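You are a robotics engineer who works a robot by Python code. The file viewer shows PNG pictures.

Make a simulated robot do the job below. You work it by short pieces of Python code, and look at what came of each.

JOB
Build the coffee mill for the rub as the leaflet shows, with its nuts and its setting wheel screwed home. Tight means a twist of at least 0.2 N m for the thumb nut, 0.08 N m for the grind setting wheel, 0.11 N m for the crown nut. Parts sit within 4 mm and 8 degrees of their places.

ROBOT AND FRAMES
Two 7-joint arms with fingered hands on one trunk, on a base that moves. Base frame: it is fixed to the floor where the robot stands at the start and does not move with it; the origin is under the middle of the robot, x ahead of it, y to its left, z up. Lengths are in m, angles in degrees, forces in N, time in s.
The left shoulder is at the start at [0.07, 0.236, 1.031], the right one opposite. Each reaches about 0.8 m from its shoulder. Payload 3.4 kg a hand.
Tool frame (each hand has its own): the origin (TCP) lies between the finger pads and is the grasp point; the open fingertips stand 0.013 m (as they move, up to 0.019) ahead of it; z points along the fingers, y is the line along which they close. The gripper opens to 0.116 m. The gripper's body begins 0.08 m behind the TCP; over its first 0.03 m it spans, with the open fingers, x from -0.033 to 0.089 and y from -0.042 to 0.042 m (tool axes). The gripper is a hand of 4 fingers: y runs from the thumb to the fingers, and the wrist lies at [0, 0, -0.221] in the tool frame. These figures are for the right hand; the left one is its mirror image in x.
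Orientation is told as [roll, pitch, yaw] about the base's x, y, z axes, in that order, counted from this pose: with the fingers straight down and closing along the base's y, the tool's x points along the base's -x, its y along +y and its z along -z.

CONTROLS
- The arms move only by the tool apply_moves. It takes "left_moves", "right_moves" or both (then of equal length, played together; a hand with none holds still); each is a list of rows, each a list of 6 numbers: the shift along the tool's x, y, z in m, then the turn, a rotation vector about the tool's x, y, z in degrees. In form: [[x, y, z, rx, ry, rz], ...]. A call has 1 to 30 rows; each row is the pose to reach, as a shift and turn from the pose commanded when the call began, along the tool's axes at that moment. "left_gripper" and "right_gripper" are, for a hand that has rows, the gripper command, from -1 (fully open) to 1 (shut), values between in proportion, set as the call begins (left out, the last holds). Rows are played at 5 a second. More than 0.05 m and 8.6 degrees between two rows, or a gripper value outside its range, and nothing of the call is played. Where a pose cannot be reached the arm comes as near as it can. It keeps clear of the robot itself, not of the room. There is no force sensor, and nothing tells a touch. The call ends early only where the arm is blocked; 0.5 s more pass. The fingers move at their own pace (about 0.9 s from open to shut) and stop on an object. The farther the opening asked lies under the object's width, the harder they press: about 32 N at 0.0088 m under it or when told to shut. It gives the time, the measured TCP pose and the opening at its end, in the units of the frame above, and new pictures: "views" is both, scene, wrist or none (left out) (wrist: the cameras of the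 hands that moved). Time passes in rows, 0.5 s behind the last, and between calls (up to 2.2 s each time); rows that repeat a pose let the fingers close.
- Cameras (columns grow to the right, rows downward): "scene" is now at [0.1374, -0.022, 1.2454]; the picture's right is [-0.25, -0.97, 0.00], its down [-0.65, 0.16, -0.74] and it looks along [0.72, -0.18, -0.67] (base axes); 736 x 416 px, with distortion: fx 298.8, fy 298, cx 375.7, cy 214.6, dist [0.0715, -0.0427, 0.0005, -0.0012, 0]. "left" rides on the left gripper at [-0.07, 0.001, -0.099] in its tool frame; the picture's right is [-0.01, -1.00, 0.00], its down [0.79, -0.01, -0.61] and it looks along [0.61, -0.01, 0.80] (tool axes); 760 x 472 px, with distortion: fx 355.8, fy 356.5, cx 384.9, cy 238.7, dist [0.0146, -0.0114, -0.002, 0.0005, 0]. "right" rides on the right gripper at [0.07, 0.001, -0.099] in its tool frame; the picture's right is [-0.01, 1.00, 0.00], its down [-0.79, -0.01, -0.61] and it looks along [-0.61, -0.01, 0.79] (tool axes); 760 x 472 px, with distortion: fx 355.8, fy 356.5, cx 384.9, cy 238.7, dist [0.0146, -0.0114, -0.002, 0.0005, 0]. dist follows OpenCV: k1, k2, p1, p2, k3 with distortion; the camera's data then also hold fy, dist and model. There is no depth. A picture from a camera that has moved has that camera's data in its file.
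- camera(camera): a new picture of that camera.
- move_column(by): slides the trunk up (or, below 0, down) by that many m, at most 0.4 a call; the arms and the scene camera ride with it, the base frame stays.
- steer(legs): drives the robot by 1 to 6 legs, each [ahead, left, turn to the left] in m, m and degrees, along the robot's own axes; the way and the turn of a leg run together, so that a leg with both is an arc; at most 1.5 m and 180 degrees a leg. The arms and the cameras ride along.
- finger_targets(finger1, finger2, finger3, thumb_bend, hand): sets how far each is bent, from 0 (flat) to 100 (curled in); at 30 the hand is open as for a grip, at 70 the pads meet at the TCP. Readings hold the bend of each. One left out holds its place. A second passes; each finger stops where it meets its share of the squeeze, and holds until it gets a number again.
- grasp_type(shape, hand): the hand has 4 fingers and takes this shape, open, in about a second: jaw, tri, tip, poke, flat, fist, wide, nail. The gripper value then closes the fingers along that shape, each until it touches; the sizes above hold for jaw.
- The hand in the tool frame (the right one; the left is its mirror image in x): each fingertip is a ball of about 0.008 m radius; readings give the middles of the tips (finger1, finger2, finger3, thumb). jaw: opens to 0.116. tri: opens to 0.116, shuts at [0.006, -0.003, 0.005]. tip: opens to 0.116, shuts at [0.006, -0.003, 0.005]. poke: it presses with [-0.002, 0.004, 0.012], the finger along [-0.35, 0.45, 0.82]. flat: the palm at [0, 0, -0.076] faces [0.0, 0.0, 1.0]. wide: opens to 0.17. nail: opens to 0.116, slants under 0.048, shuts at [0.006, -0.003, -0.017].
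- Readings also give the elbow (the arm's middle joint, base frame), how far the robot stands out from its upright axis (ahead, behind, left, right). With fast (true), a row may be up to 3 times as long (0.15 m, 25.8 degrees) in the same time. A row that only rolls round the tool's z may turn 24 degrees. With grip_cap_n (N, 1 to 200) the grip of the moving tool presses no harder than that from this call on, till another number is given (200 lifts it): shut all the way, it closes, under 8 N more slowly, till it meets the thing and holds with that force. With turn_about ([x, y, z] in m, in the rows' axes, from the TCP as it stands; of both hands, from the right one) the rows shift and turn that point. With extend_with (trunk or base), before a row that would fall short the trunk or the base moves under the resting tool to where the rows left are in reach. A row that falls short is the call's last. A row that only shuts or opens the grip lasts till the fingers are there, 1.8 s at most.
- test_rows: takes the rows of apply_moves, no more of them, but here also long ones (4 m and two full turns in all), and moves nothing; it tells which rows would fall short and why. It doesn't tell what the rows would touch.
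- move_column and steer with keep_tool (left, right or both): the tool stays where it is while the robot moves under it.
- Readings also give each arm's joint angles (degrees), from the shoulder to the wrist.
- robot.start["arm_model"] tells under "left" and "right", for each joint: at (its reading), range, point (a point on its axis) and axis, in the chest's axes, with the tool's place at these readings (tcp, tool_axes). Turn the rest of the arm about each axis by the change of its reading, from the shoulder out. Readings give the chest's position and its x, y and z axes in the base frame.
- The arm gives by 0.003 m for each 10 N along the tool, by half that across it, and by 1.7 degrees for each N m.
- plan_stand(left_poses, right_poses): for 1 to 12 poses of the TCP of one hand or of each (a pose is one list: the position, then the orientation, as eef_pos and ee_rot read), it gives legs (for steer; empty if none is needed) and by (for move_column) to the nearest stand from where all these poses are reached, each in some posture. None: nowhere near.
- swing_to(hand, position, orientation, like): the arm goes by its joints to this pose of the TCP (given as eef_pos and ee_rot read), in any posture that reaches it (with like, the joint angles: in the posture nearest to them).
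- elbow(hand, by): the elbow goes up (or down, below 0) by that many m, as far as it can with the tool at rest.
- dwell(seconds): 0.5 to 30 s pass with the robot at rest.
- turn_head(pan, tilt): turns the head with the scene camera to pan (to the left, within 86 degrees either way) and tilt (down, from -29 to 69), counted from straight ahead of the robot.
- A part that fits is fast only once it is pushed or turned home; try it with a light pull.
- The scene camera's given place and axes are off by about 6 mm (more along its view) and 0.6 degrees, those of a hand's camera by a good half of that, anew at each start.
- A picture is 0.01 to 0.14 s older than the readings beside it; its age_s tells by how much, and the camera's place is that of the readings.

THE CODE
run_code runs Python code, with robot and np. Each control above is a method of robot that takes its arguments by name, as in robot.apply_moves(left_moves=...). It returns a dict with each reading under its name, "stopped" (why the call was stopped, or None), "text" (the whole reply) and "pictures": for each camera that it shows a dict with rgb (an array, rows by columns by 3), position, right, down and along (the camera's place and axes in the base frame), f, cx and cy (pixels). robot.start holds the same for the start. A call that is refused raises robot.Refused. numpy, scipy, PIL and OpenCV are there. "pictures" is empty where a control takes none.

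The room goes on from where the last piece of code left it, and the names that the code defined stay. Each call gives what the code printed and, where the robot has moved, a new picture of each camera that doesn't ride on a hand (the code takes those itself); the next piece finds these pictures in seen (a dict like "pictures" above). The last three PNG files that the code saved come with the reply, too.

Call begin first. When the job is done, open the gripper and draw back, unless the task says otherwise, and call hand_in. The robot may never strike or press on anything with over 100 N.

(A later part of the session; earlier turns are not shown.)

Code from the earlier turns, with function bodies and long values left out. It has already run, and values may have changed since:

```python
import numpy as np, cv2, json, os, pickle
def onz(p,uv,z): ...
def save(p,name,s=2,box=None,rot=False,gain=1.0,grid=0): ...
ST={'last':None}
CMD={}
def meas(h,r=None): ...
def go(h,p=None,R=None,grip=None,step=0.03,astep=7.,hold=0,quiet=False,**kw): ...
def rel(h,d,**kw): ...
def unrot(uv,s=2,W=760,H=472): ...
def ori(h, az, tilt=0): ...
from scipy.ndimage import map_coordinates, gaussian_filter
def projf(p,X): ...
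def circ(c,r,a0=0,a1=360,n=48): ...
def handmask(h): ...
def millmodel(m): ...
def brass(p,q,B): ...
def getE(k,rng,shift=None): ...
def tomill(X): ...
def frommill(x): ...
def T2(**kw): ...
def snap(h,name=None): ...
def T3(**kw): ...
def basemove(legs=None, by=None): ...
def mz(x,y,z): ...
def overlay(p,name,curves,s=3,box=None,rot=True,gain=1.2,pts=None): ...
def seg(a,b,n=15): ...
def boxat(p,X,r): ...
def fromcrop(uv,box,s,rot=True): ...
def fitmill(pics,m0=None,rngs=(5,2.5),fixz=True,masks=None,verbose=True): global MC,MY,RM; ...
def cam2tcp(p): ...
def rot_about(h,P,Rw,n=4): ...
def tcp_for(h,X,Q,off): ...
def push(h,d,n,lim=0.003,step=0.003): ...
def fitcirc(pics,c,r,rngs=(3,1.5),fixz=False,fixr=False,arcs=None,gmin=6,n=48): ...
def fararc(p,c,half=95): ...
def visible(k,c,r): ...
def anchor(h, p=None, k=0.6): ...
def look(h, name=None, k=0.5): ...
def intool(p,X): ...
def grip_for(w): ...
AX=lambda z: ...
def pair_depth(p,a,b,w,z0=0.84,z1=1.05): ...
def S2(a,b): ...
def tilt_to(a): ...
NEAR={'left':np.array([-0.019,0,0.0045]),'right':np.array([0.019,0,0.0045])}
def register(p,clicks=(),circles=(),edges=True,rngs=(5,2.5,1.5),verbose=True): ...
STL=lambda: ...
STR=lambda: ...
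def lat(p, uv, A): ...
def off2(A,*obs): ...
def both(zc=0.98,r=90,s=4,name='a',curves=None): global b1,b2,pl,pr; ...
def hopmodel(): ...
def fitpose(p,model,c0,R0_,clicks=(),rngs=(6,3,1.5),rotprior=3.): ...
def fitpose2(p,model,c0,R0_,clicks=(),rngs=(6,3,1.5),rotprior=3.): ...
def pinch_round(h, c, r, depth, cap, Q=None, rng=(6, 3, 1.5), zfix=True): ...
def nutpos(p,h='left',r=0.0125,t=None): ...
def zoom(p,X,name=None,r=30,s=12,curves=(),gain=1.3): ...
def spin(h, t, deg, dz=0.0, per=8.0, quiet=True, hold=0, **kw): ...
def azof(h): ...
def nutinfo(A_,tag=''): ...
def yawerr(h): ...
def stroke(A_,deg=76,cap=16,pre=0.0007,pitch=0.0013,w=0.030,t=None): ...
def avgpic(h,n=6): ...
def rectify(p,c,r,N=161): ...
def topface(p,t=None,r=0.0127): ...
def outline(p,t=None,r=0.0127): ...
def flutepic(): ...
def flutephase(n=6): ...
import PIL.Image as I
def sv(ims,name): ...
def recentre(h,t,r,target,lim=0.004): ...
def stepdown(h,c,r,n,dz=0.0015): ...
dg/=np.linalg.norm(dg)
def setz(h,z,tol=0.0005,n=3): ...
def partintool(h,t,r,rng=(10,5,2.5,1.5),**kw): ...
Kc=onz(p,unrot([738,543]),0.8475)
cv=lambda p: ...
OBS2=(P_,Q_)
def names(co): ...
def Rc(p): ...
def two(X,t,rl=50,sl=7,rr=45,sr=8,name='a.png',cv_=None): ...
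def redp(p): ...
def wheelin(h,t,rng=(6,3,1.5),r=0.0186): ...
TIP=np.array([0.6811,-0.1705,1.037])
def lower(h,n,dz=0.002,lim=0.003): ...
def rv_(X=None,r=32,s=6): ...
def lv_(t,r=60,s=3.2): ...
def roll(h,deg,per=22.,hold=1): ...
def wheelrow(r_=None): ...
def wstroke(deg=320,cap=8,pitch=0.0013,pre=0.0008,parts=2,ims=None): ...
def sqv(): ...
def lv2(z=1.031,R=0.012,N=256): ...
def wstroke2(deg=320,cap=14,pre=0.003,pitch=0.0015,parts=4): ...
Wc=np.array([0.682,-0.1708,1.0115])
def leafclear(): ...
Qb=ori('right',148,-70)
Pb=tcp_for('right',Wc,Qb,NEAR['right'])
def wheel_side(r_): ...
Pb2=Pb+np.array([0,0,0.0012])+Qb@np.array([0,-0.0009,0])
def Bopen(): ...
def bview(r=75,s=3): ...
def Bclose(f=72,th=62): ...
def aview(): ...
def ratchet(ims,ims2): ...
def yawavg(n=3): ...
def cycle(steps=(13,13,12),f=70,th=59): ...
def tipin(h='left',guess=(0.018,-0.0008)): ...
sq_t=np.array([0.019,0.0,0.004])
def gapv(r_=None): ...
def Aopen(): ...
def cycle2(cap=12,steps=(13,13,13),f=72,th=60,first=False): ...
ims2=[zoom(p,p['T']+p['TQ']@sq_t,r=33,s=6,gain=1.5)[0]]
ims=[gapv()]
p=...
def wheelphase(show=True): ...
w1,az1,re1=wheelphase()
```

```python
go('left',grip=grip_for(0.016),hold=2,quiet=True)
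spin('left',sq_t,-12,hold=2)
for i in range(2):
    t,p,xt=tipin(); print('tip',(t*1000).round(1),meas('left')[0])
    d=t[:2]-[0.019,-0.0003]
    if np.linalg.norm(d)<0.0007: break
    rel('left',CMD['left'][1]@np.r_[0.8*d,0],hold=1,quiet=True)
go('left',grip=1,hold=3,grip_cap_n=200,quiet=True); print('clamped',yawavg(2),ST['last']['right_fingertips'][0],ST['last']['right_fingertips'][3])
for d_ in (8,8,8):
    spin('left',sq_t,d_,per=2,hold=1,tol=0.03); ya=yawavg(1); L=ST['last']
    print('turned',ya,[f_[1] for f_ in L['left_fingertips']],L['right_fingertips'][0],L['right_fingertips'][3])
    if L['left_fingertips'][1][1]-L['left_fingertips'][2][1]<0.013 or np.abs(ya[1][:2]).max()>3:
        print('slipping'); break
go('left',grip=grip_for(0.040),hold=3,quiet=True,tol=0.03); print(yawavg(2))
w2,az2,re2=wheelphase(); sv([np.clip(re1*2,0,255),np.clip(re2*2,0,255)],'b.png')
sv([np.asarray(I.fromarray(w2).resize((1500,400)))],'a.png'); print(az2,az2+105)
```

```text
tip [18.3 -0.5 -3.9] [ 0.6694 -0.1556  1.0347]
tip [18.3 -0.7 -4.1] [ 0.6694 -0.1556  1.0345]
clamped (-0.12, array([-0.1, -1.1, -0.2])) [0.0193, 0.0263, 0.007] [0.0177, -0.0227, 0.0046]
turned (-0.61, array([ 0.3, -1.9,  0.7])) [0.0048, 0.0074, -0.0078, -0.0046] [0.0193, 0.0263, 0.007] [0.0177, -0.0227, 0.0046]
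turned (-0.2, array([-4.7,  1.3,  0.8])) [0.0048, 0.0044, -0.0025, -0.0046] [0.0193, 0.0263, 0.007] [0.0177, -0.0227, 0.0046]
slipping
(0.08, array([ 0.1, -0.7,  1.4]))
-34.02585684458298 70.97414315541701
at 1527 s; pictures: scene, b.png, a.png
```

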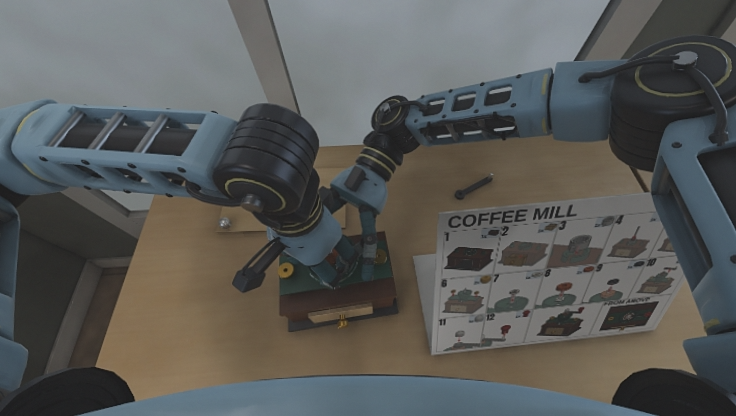

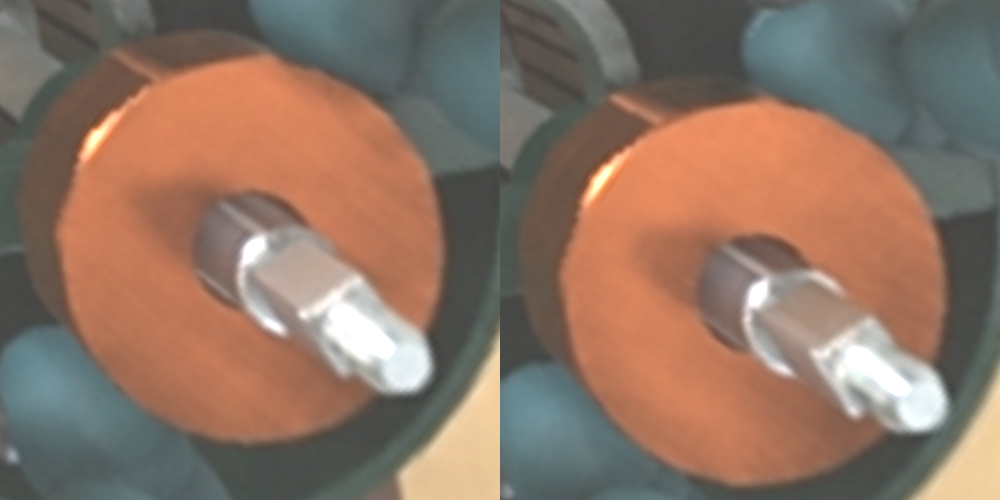

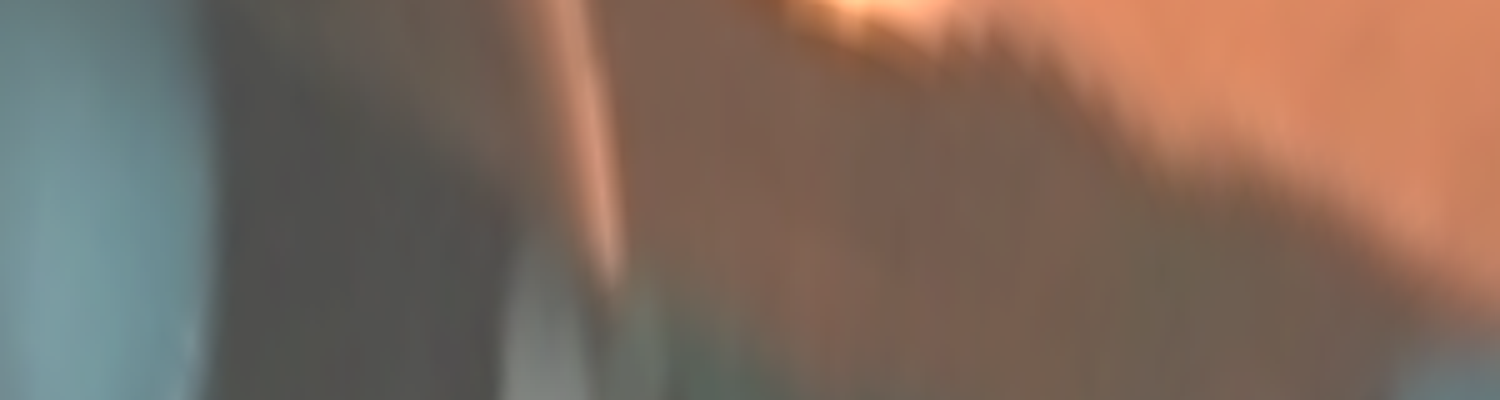

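```python
Bopen()
go('right',Pb-0.065*Qb[:,2],Qb,step=0.012,quiet=True); leafclear()
go('right',grip=-1,hold=2,quiet=True)
go('right',Pb-0.11*Qb[:,2],Qb,step=0.015,quiet=True); leafclear()
go('right',(OBS2[0]+Pb-0.11*Qb[:,2])/2+[0.005,0,0.005],ori('right',160,-55),step=0.015,quiet=True); leafclear()
go('right',OBS2[0],OBS2[1],step=0.015); leafclear()
rel('left',[0,0,0.03],step=0.01,quiet=True); rel('left',[0,0,0.04],step=0.02)
print(ST['last']['chest position'])
r_=avgpic('right',4); sv([zoom(r_,TIP-[0,0,0.025],r=110,s=4,gain=1.7)[0]],'a.png')
```

```text
elbow [ 0.7257 -0.5201  1.2615] clear [0.158, 0.133, 0.128]
elbow [ 0.7221 -0.5169  1.2605] clear [0.157, 0.139, 0.127]
elbow [ 0.7261 -0.4495  1.2681] clear [0.164, 0.159, 0.155]
t=1535.3 right pos=[ 0.8058 -0.1907  1.0488] rot=[0.4, -40.0, 171.8] err_mm=[0.  1.2 1.4] erot=[-0.3  0.   0.1] w=0.1155 bend=[30.0, 30.0, 30.0, 30.0] J=[98.6, -9.9, -121.9, 42.2, -27.2, 99.8, -37.6] stop=None
elbow [ 0.72   -0.4074  1.2782] clear [0.173, 0.171, 0.18]
t=1537.3 left pos=[ 0.6645 -0.1601  1.105 ] rot=[0.2, 0.2, 145.3] err_mm=[-1.  -3.   0.9] erot=[ 0.1  0.2 -0. ] w=0.0407 bend=[57.0, 56.0, 56.0, 56.0] J=[92.7, 38.0, -75.8, 136.6, -77.2, 99.1, 154.9] stop=None
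[0.3858, -0.241, 1.2544]
at 1537 s; pictures: scene, a.png
```

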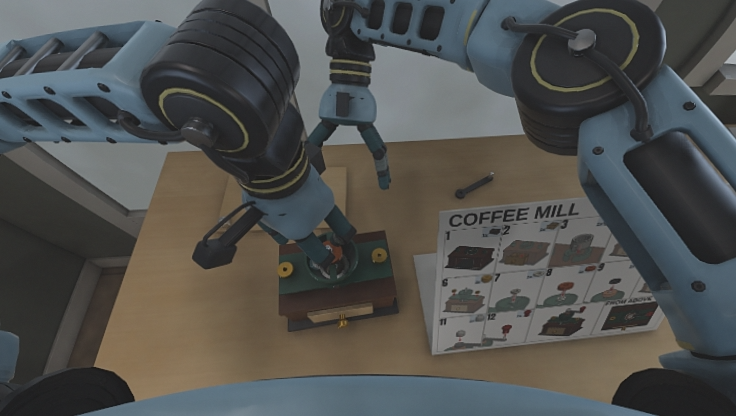

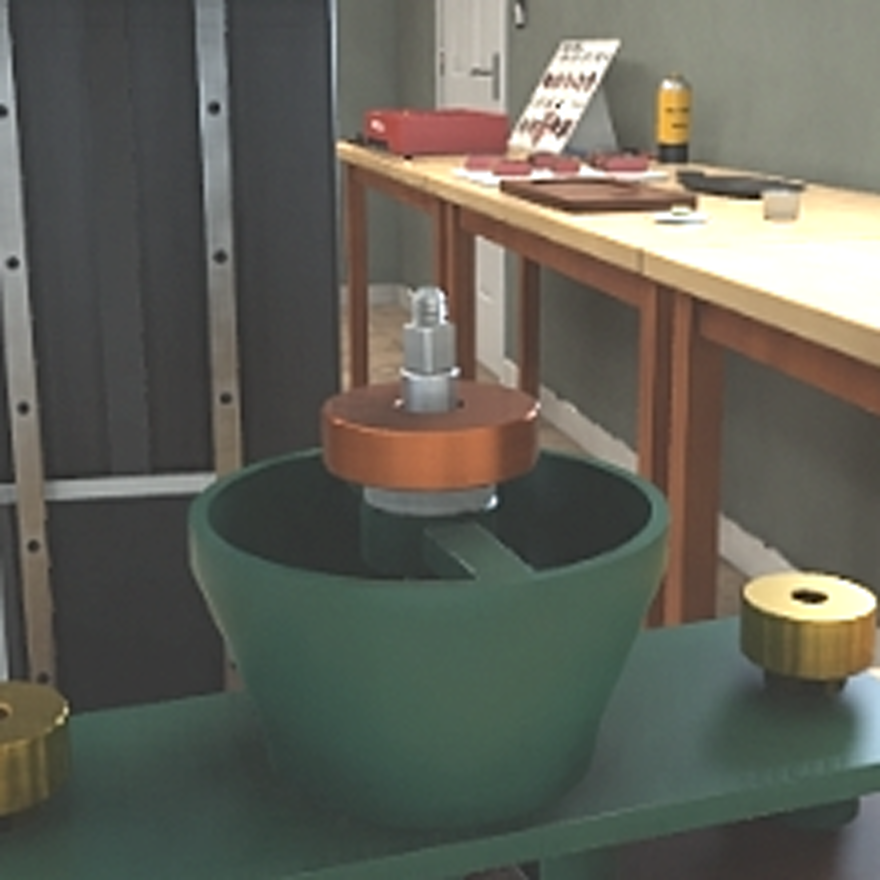

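```python
go('right',OBS2[0]+[0,0,0.09],OBS2[1],quiet=True)
go('right',[0.85,-0.33,1.27],ori('right',165,-15),quiet=True)
go('right',[0.80,-0.50,1.30],ori('right',150),quiet=True); leafclear()
go('left',[0.72,-0.06,1.16],ori('left',-70),quiet=True)
go('left',[0.84,-0.03,1.10],ori('left',-146),quiet=True)
basemove([],-0.085); leafclear()
BW=np.array([0.8814,-0.0334,0.8535]); Qw=ori('left',-146)
go('left',tcp_for('left',BW+[0,0,0.06],Qw,NEAR['left']),Qw,grip=grip_for(0.035),grip_cap_n=5,hold=2)
p=look('left',k=0); xq,e=fitcirc([p],BW,0.0142,rngs=(10,5,1.5),fixz=True,arcs=[(-146-110,-146+110)]); print(xq,e)
save(p,'a.png',rot=True)
```

```text
elbow [ 0.5604 -0.6638  1.4291] clear [0.304, 0.368, 0.211]
[0.3816, -0.2392, 0.1] None [0.3851, -0.243, 1.171] []
elbow [ 0.5579 -0.6664  1.3409] clear [0.268, 0.287, 0.134]
t=1550.9 left pos=[ 0.8667 -0.0438  0.9173] rot=[0.3, 0.1, 33.9] err_mm=[ 0.7  0.7 -0.7] erot=[ 0.2  0.3 -0.1] w=0.0342 bend=[58.0, 58.0, 58.0, 58.0] J=[78.8, 47.6, -81.3, 100.3, -97.4, 91.8, -4.4] stop=None
[ 0.8809 -0.0352  0.8535  0.0138] 0.0578379900137479
at 1551 s; pictures: scene, a.png
```

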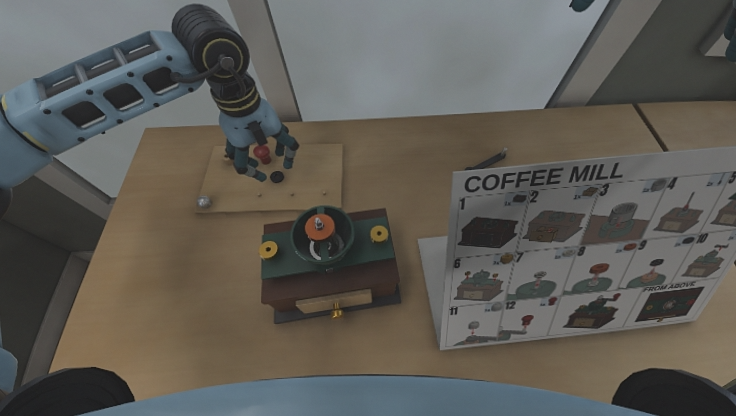

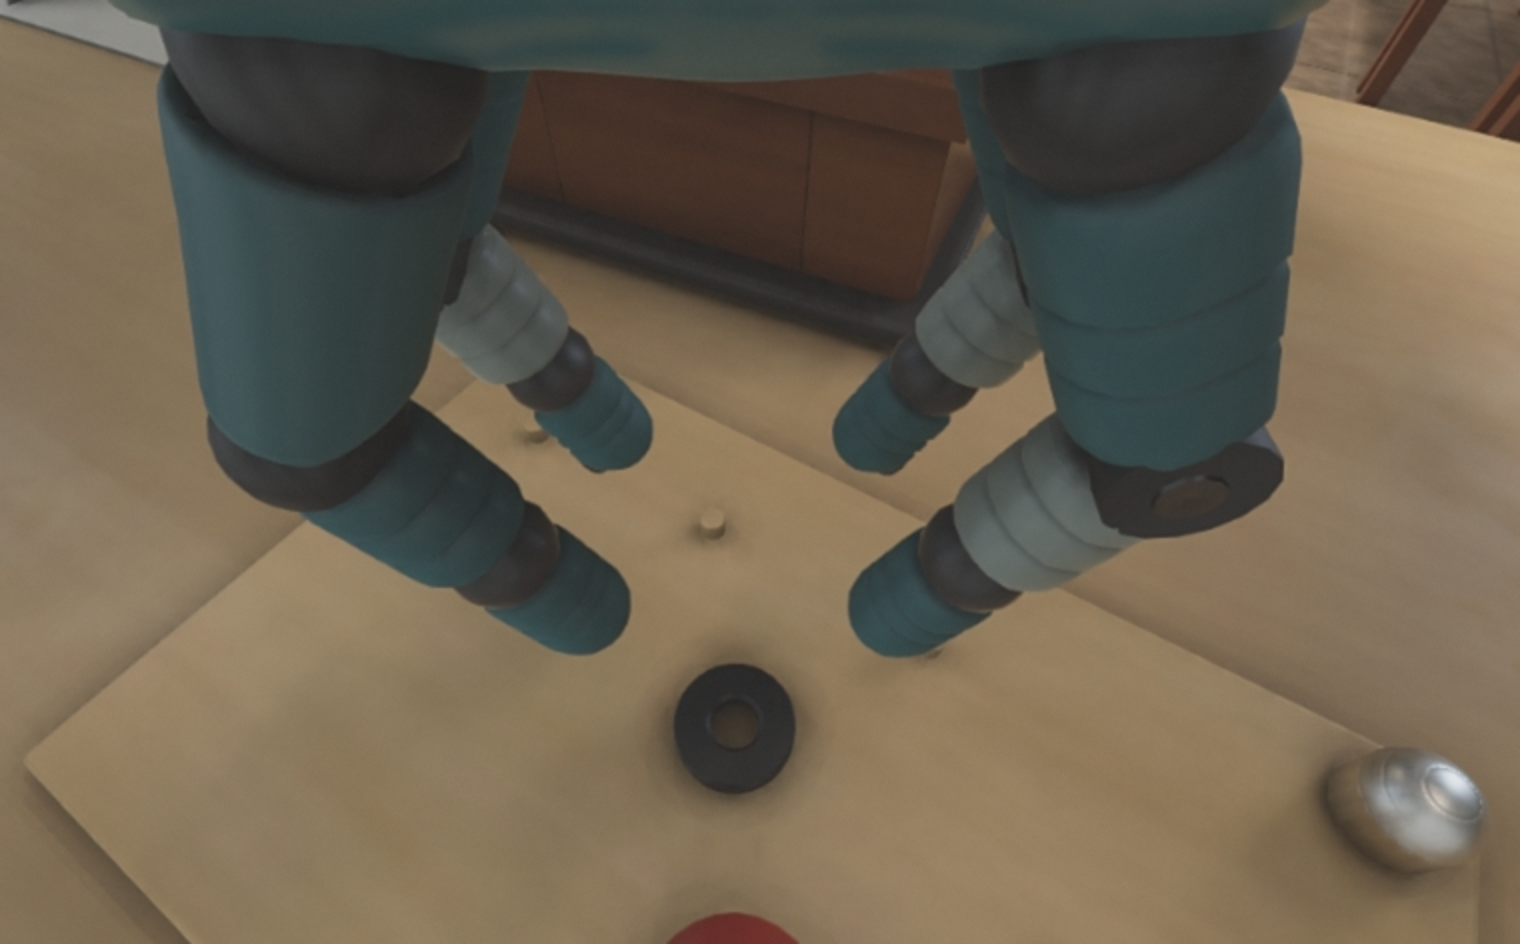

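```python
def bwin(t,rng=(5,2.5,1.5),r=0.0138,fixr=True,half=110):
    p=look('left',k=0); a=azof('left')
    x,e=fitcirc([p],p['T']+p['TQ']@t,r,rngs=rng,fixz=True,fixr=fixr,arcs=[(a-half,a+half)]); return intool(p,x[:3]),e,p,x
go('left',tcp_for('left',xq[:3]+[0,0,0.012],Qw,NEAR['left']),Qw,step=0.012,hold=2)
t,e,p,x_=bwin(np.array([-0.019,0,meas('left')[0][2]-0.8535]),fixr=False); print(t*1000,e,x_[3])
rel('left',Qw@np.r_[t[:2]-NEAR['left'][:2],0]+[0,0,-0.004],hold=1,quiet=True)
print(setz('left',0.8615),CMD['left'][0])
t,e,p0,x_=bwin(np.array([-0.019,0,0.008]),fixr=False); print(t*1000,e,x_[3])
go('left',grip=grip_for(0.022),hold=4,grip_cap_n=3); print(ST['last']['left_fingertips'])
p1=look('left',k=0)
bt=np.array([-0.019,0.0005,0.008])
goal=Kc-0.0105*dg; cur=CMD['left'][0]+Qw@bt; dv=goal-0.012*dg-cur; dv[2]=0; print(dv)
rel('left',dv*0.2,step=0.004,hold=1)
p2=look('left',k=0)
sv([zoom(p,p['T']+p['TQ']@bt,r=90,s=3,gain=1.6)[0] for p in (p0,p1,p2)],'a.png')
```

```text
t=1553.0 left pos=[ 0.8652 -0.0455  0.8693] rot=[0.3, 0.1, 33.9] err_mm=[-0.2  0.9 -0.7] erot=[ 0.2  0.3 -0.1] w=0.0342 bend=[58.0, 58.0, 58.0, 58.0] J=[74.3, 46.8, -83.7, 98.8, -101.4, 86.6, -4.7] stop=None
[-19.6052  -0.2167  15.8001] 0.08133117286930754 0.013643195722700409
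0.862 [ 0.8664 -0.0467  0.8618]
[-19.0379   0.8007   8.0032] 0.08744590909355725 0.01371713941243085
t=1556.6 left pos=[ 0.8664 -0.0457  0.8619] rot=[0.3, 0.0, 33.9] err_mm=[0.  1.  0.1] erot=[ 0.2  0.2 -0.1] w=0.0216 bend=[62.0, 63.0, 63.0, 62.0] J=[73.6, 46.4, -84.1, 98.0, -102.1, 85.7, -4.9] stop=None
[[-0.0191, 0.0201, 0.0057], [0.0202, 0.0181, 0.0033], [0.0187, -0.0184, 0.0043], [-0.0178, -0.0191, 0.0057]]
[ 0.0795 -0.116   0.    ]
t=1559.2 left pos=[ 0.8814 -0.0689  0.8613] rot=[0.3, 0.0, 33.9] err_mm=[-0.9  1.  -0.5] erot=[ 0.2  0.2 -0.1] w=0.023 bend=[62.0, 64.0, 64.0, 61.0] J=[74.1, 40.6, -84.1, 92.7, -102.3, 86.2, -4.5] stop=None
at 1559 s; pictures: scene, a.png
```

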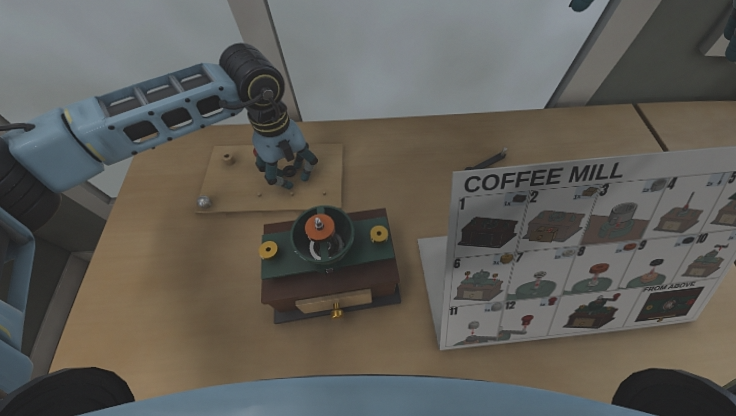

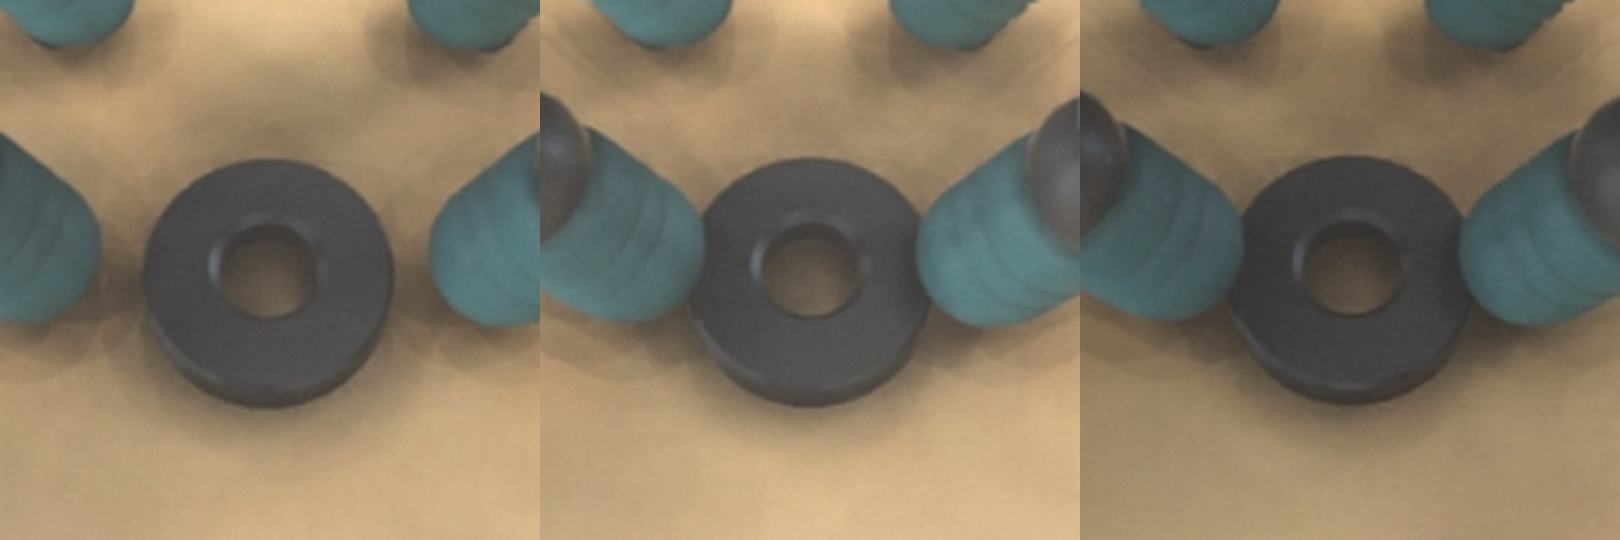

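```python
rel('left',dv*0.45,step=0.004,hold=1)
go('left',grip=grip_for(0.035),hold=3,quiet=True,grip_cap_n=5)
t,e,p,x_=bwin(bt); print(t*1000,e)
rel('left',[0,0,0.010],step=0.005,quiet=True)
spin('left',t,-42.4+146,hold=1); Qw=CMD['left'][1]; print(azof('left'))
t,e,p,x_=bwin(np.array([-0.019,0,meas('left')[0][2]-0.8535]),rng=(8,4,1.5)); print(t*1000,e)
rel('left',Qw@np.r_[t[:2]-NEAR['left'][:2],0]+[0,0,-0.007],hold=1,quiet=True)
print(setz('left',0.8615),CMD['left'][0])
t,e,p0,x_=bwin(np.array([-0.019,0,0.008])); print(t*1000,e)
go('left',grip=grip_for(0.022),hold=4,grip_cap_n=3); print(ST['last']['left_fingertips'])
cur=CMD['left'][0]+Qw@bt; dv=goal-0.012*dg-cur; dv[2]=0; print(dv)
rel('left',dv,step=0.004,hold=1)
t,e,p,x_=bwin(bt,half=60); print(t*1000,e)
save(p,'a.png',rot=True,gain=1.3)
```

```text
t=1562.8 left pos=[ 0.9174 -0.1224  0.8615] rot=[0.4, 0.0, 33.9] err_mm=[-0.6 -0.3 -0.3] erot=[ 0.3  0.2 -0.1] w=0.0221 bend=[61.0, 63.0, 63.0, 63.0] J=[75.6, 27.4, -84.2, 78.2, -102.5, 86.8, -5.8] stop=None
[-18.6863   0.4437   8.0011] 0.05889360882588763
-41.460809054264416
[-19.1477   1.5277  17.2987] 0.1374381216441139
0.862 [ 0.9466 -0.1241  0.8612]
[-18.6448   0.5853   7.9984] 0.0871812053702753
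t=1572.1 left pos=[ 0.9463 -0.1235  0.8618] rot=[-0.1, -0.3, 137.5] err_mm=[-0.3  0.6  0.6] erot=[ 0.3  0.2 -0.1] w=0.0242 bend=[62.0, 64.0, 65.0, 62.0] J=[73.1, 21.5, -78.2, 67.2, -106.7, 89.0, 91.6] stop=None
[[-0.0185, 0.0207, 0.0048], [0.0194, 0.0172, 0.0043], [0.0193, -0.0163, 0.003], [-0.0179, -0.0189, 0.0041]]
[ 0.029  -0.0399  0.    ]
t=1575.1 left pos=[ 0.9755 -0.1635  0.8616] rot=[0.0, -0.5, 137.5] err_mm=[-0.2  0.6  0.4] erot=[ 0.3  0.4 -0.1] w=0.0234 bend=[62.0, 64.0, 65.0, 62.0] J=[75.7, 7.8, -78.7, 47.4, -106.9, 87.5, 86.0] stop=None
[-19.253    0.9334   8.0019] 0.15191760644853422
at 1575 s; pictures: scene, a.png
```

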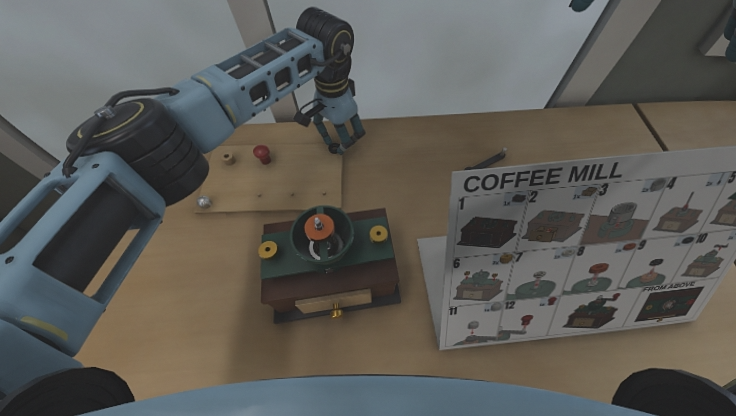

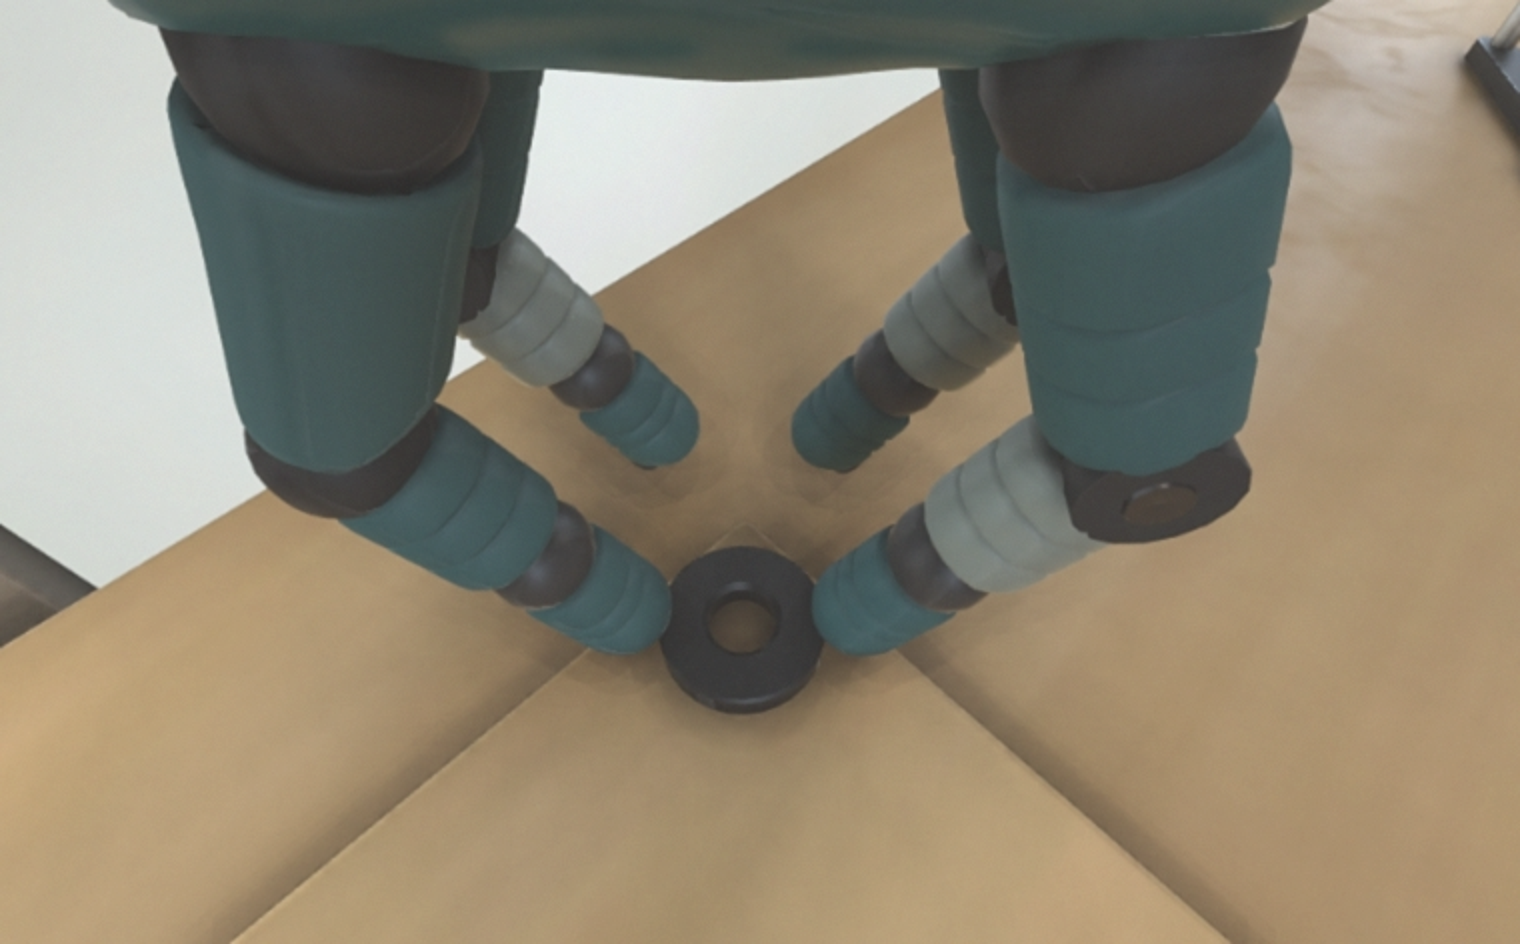

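```python
print(ST['last']['left_elbow'])
Kc2=onz(p,unrot([747,523]),0.8475); wc=p['T']+p['TQ']@t; print(Kc2,wc,(Kc2-wc)@dg)
mv=Kc2-0.0115*dg-wc; mv[2]=0; print(mv)
rel('left',mv,step=0.003,hold=1,quiet=True)
go('left',grip=grip_for(0.035),hold=3,quiet=True,grip_cap_n=5)
t,e,p0,x_=bwin(bt,half=90); print(t*1000,e,meas('left')[0])
rel('left',Qw@np.r_[t[:2]-[-0.0193,0.0005],0]+[0,0,-0.003],step=0.002,hold=1,quiet=True)
print(setz('left',0.8572))
t,e,p1,x_=bwin(np.array([-0.019,0.0005,0.0035]),half=90); print(t*1000,e)
go('left',grip=grip_for(0.018),hold=4,grip_cap_n=8); print(ST['last']['left_fingertips'])
rel('left',[0,0,0.010],step=0.004,hold=1,quiet=True)
t,e,p2,x_=bwin(t,half=55); print(t*1000,e,ST['last']['left_fingertips'])
sv([zoom(p,p['T']+p['TQ']@t,r=85,s=3,gain=1.7)[0] for p in (p0,p1,p2)],'a.png')
```

```text
[0.7204, 0.0043, 1.1043]
[ 0.9768 -0.1671  0.8475] [ 0.9608 -0.1517  0.8534] 0.022201807634456054
[ 0.0075 -0.0076  0.    ]
[-17.8953   1.1041   7.9918] 0.10471603732837365 [ 0.984  -0.17    0.8605]
0.8573
[-20.4479   0.21     3.5081] 0.08153712959187323
t=1583.3 left pos=[ 0.9841 -0.1716  0.8573] rot=[-0.1, -0.3, 137.4] err_mm=[ 0.3  1.5 -0.4] erot=[ 0.3  0.2 -0.2] w=0.022 bend=[62.0, 72.0, 71.0, 62.0] J=[76.1, 3.7, -78.8, 40.7, -106.9, 86.2, 83.6] stop=None
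[[-0.0184, 0.0197, 0.0043], [0.0189, 0.0068, 0.0003], [0.0187, -0.0088, 0.001], [-0.0186, -0.0182, 0.0048]]
[-21.3251   1.7897   3.5088] 0.0798824309236518 [[-0.0184, 0.0197, 0.0043], [0.0189, 0.0068, 0.0003], [0.0187, -0.0088, 0.001], [-0.0186, -0.0182, 0.0048]]
at 1584 s; pictures: scene, a.png
```

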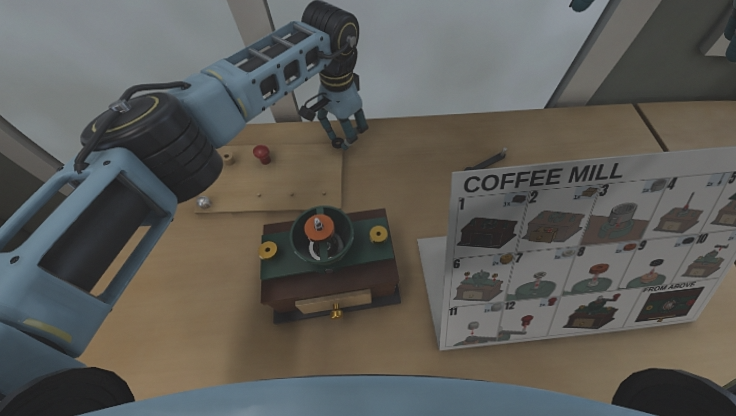

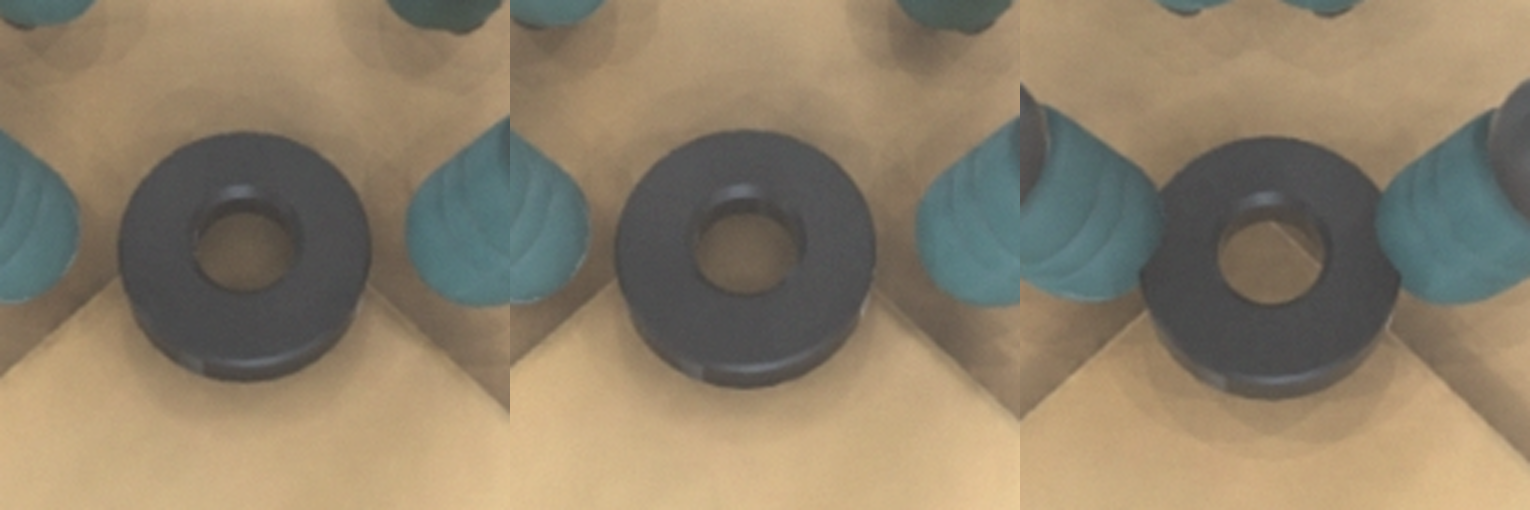

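```python
b_t=t.copy()
rel('left',[0,0,0.05],step=0.015,quiet=True)
go('left',[0.88,-0.12,1.02],step=0.025,quiet=True)
basemove([],0.08); print(ST['last']['left_elbow'])
Qs=ori('left',-80)
TIP=np.array([0.6805,-0.1705,1.037])
go('left',[0.78,-0.13,1.11],ori('left',-60),step=0.025,quiet=True)
go('left',tcp_for('left',TIP+[0,0,0.055],Qs,b_t),Qs,step=0.02,hold=1); print(ST['last']['left_elbow'])
go('right',[0.85,-0.33,1.26],ori('right',165,-15),quiet=True)
go('right',OBS2[0]+[0.0,0,0.09],OBS2[1],quiet=True)
go('right',OBS2[0],OBS2[1],step=0.02,hold=1); leafclear()
p=look('left',k=0); im,bx=zoom(p,TIP,r=50,s=7,curves=[circ(TIP,0.003)[0],circ(p['T']+p['TQ']@b_t,0.0138)[0]])
r_=look('right',k=0); im2,bx2=zoom(r_,TIP+[0,0,0.01],r=90,s=4,gain=1.5)
sv([im,im2],'a.png')
```

```text
[0.3816, -0.2392, 0.1] None [0.3864, -0.2427, 1.2502] []
[0.6967, 0.1178, 1.2534]
t=1593.3 left pos=[ 0.6856 -0.1912  1.0951] rot=[0.1, 0.4, 100.3] err_mm=[-0.4 -0.  -0.4] erot=[-0.4  0.   0.3] w=0.0219 bend=[62.0, 72.0, 71.0, 62.0] J=[90.4, 30.4, -76.2, 128.8, -81.0, 100.3, 109.3] stop=None
[0.7008, 0.1083, 1.2549]
t=1600.0 right pos=[ 0.8067 -0.1927  1.0487] rot=[-0.3, -40.1, 172.3] err_mm=[ 0.9 -0.8  1.3] erot=[0.2 0.1 0.1] w=0.1155 bend=[30.0, 30.0, 30.0, 30.0] J=[98.5, -8.1, -117.5, 43.7, -30.5, 100.8, -35.9] stop=None
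elbow [ 0.7215 -0.4128  1.2738] clear [0.168, 0.167, 0.179]
at 1600 s; pictures: scene, a.png
```

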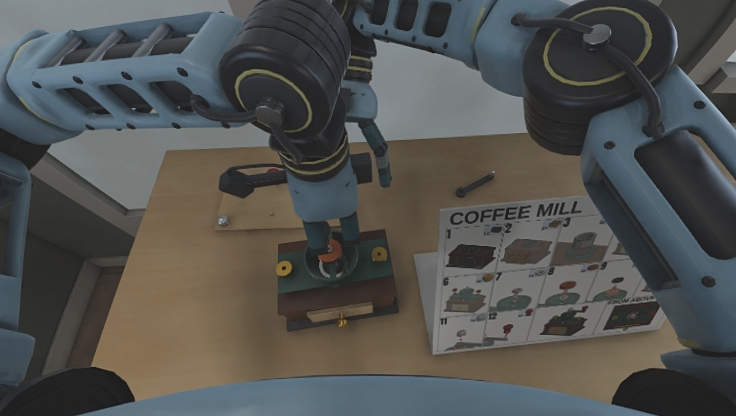

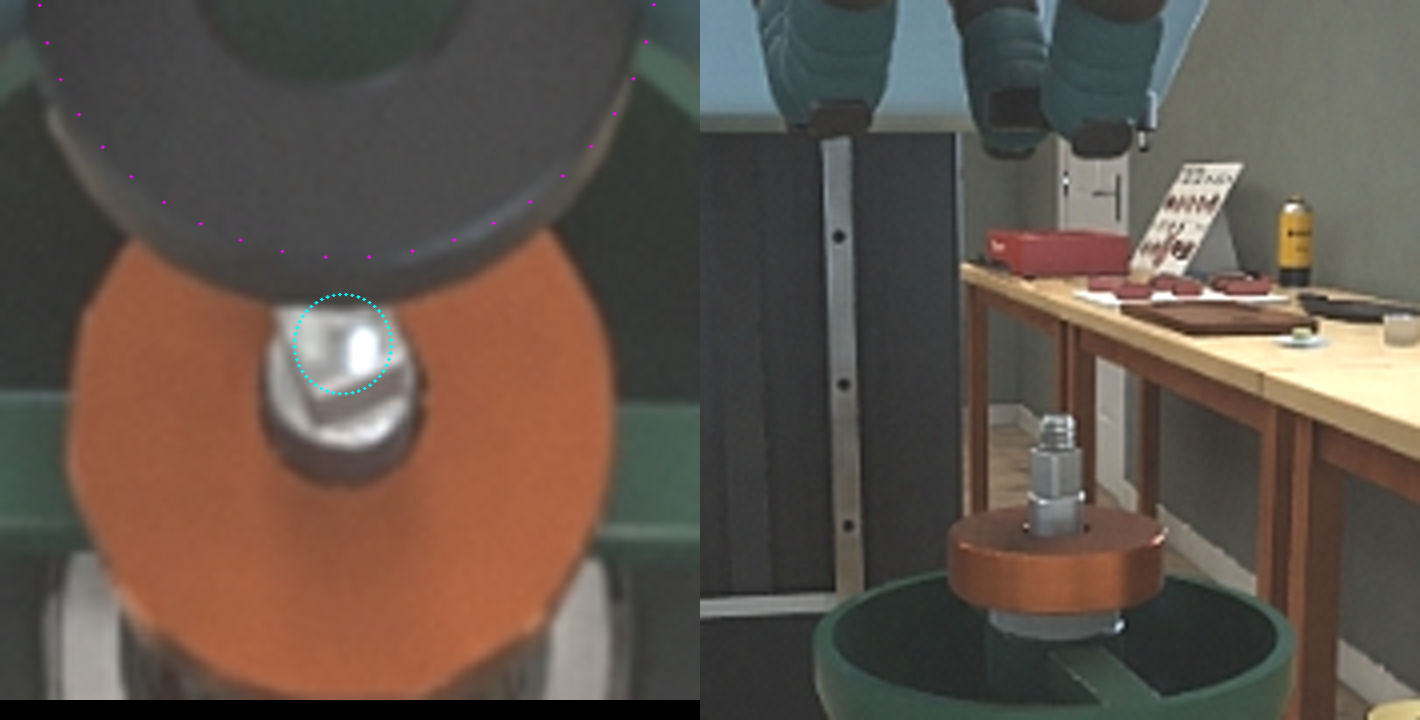

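```python
rel('left',Qs@np.array([0.0021,-0.0003,0])+[0,0,-0.044],step=0.01,hold=2)
p,r_,bx,bx2=two(TIP,b_t)
```

```text
t=1602.1 left pos=[ 0.6875 -0.1956  1.052 ] rot=[0.0, 0.4, 100.2] err_mm=[ 0.9 -2.4  0.5] erot=[-0.4 -0.1  0.2] w=0.0219 bend=[63.0, 72.0, 71.0, 62.0] J=[86.3, 30.3, -81.6, 129.5, -88.5, 96.8, 109.1] stop=None
at 1602 s; pictures: scene, a.png
```

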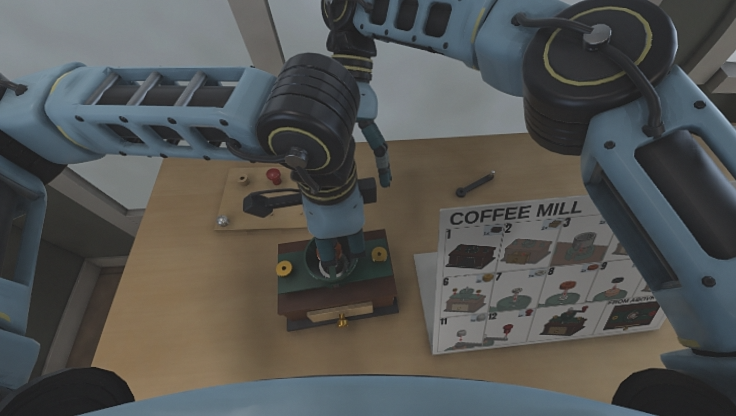

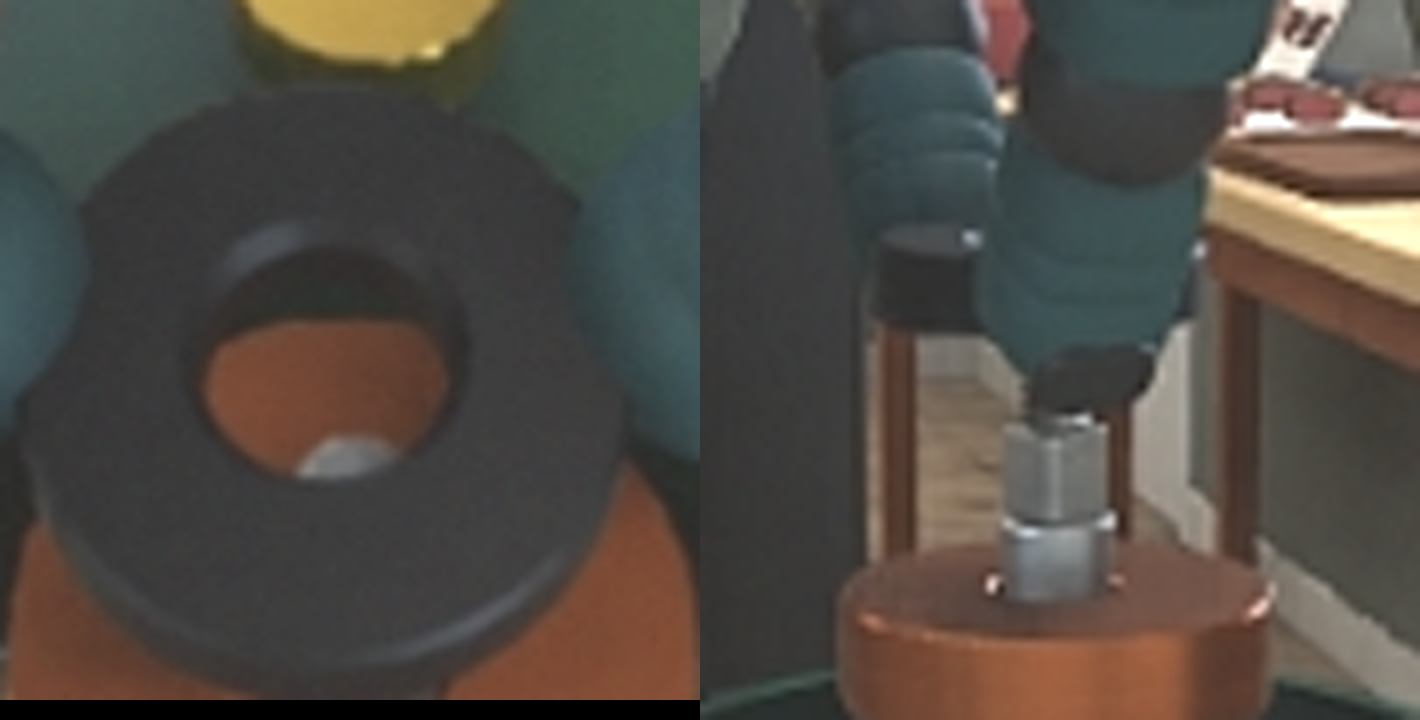

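```python
rel('left',Qs@np.array([-0.0009,0.0009,0]),hold=1,quiet=True)
rel('left',[0,0,-0.0075],step=0.004,hold=2)
p,r_,bx,bx2=two(TIP,b_t)
```

```text
t=1603.6 left pos=[ 0.6867 -0.1942  1.0439] rot=[0.0, 0.4, 100.2] err_mm=[ 1.1 -1.7 -0.1] erot=[-0.4 -0.1  0.2] w=0.0219 bend=[63.0, 72.0, 71.0, 62.0] J=[85.5, 30.4, -82.7, 129.9, -90.0, 96.1, 109.2] stop=None
at 1604 s; pictures: scene, a.png
```

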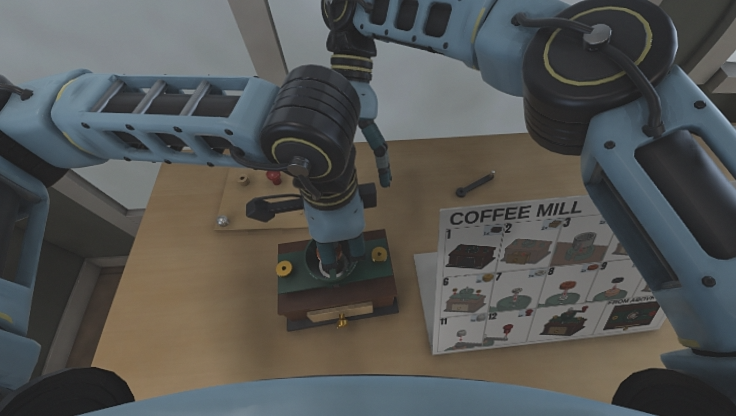

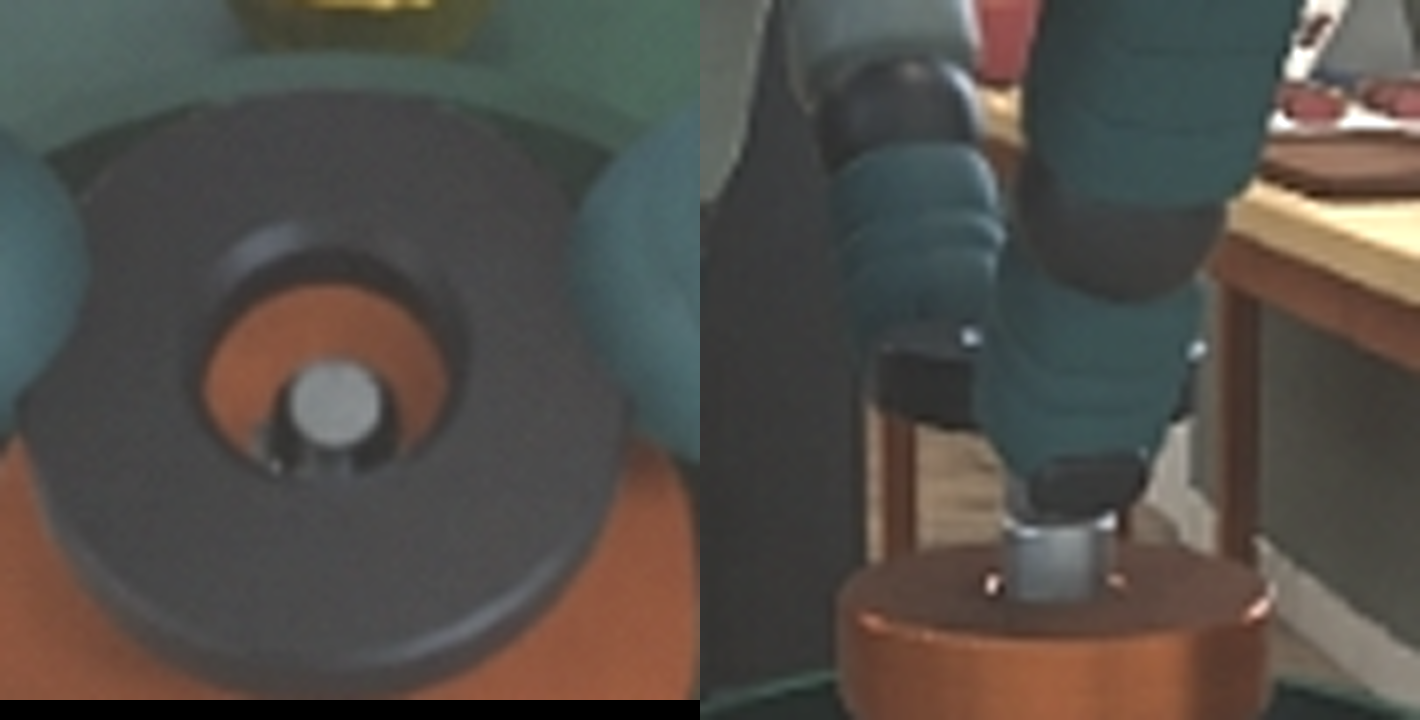

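```python
rel('left',Qs@np.array([-0.0015,0.0002,0]),hold=2,quiet=True)
lower('left',2,dz=0.0015)
p,r_,bx,bx2=two(TIP,b_t)
```

```text
1.0425 [ 0.7 -2.1  0.4]
1.041 [ 2.9 -1.4 -0.4]
at 1605 s; pictures: scene, a.png
```

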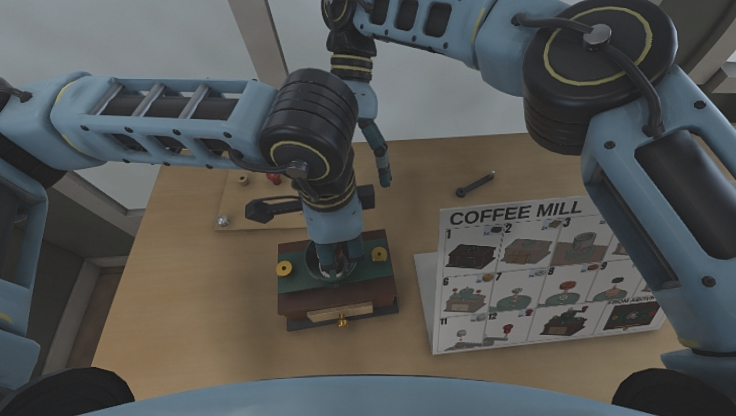

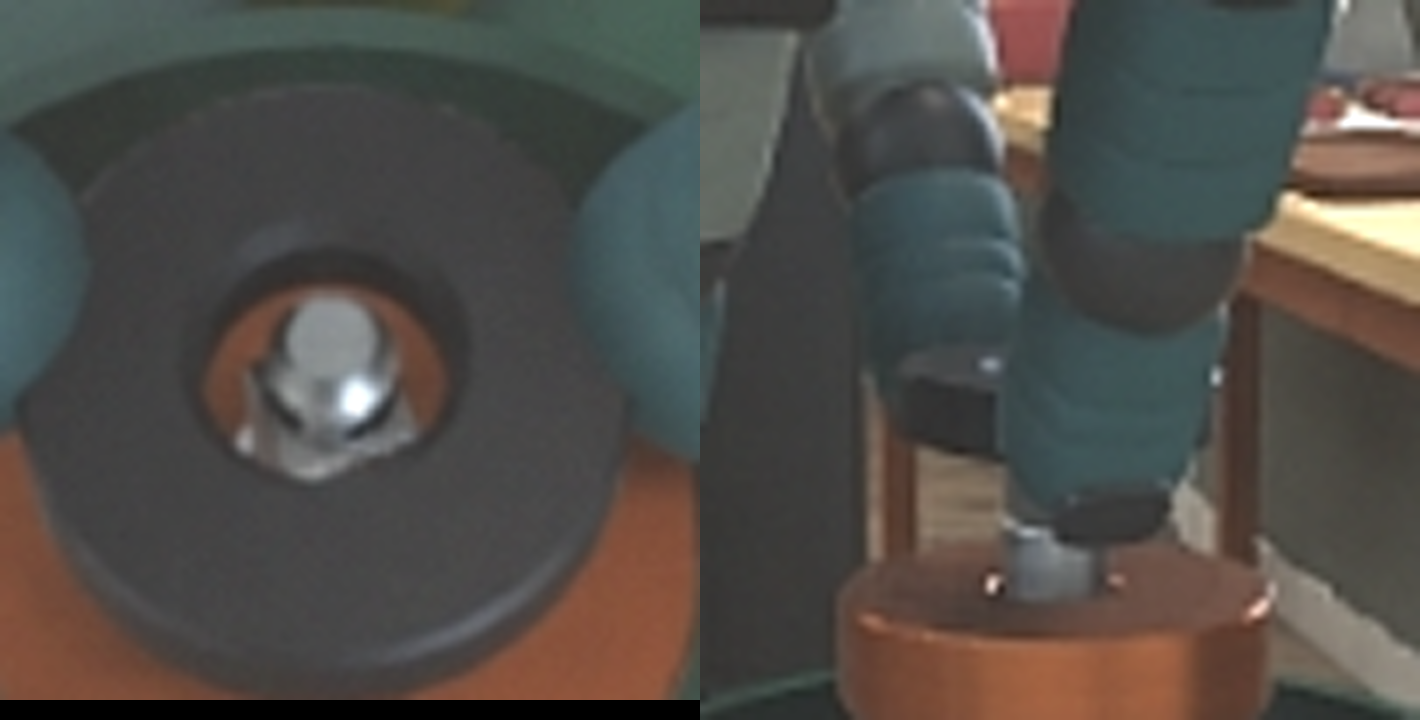

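```python
lower('left',5,dz=0.002,lim=0.0025)
p,r_,bx,bx2=two(TIP-[0,0,0.012],b_t,name='a.png')
```

```text
1.039 [ 2.2 -1.8  0.5]
1.037 [ 1.1 -1.9 -0.6]
1.035 [ 1.2 -1.8 -0.3]
1.033 [ 2.4 -1.6 -0.4]
1.031 [ 0.6 -2.1 -0.5]
at 1608 s; pictures: scene, a.png
```

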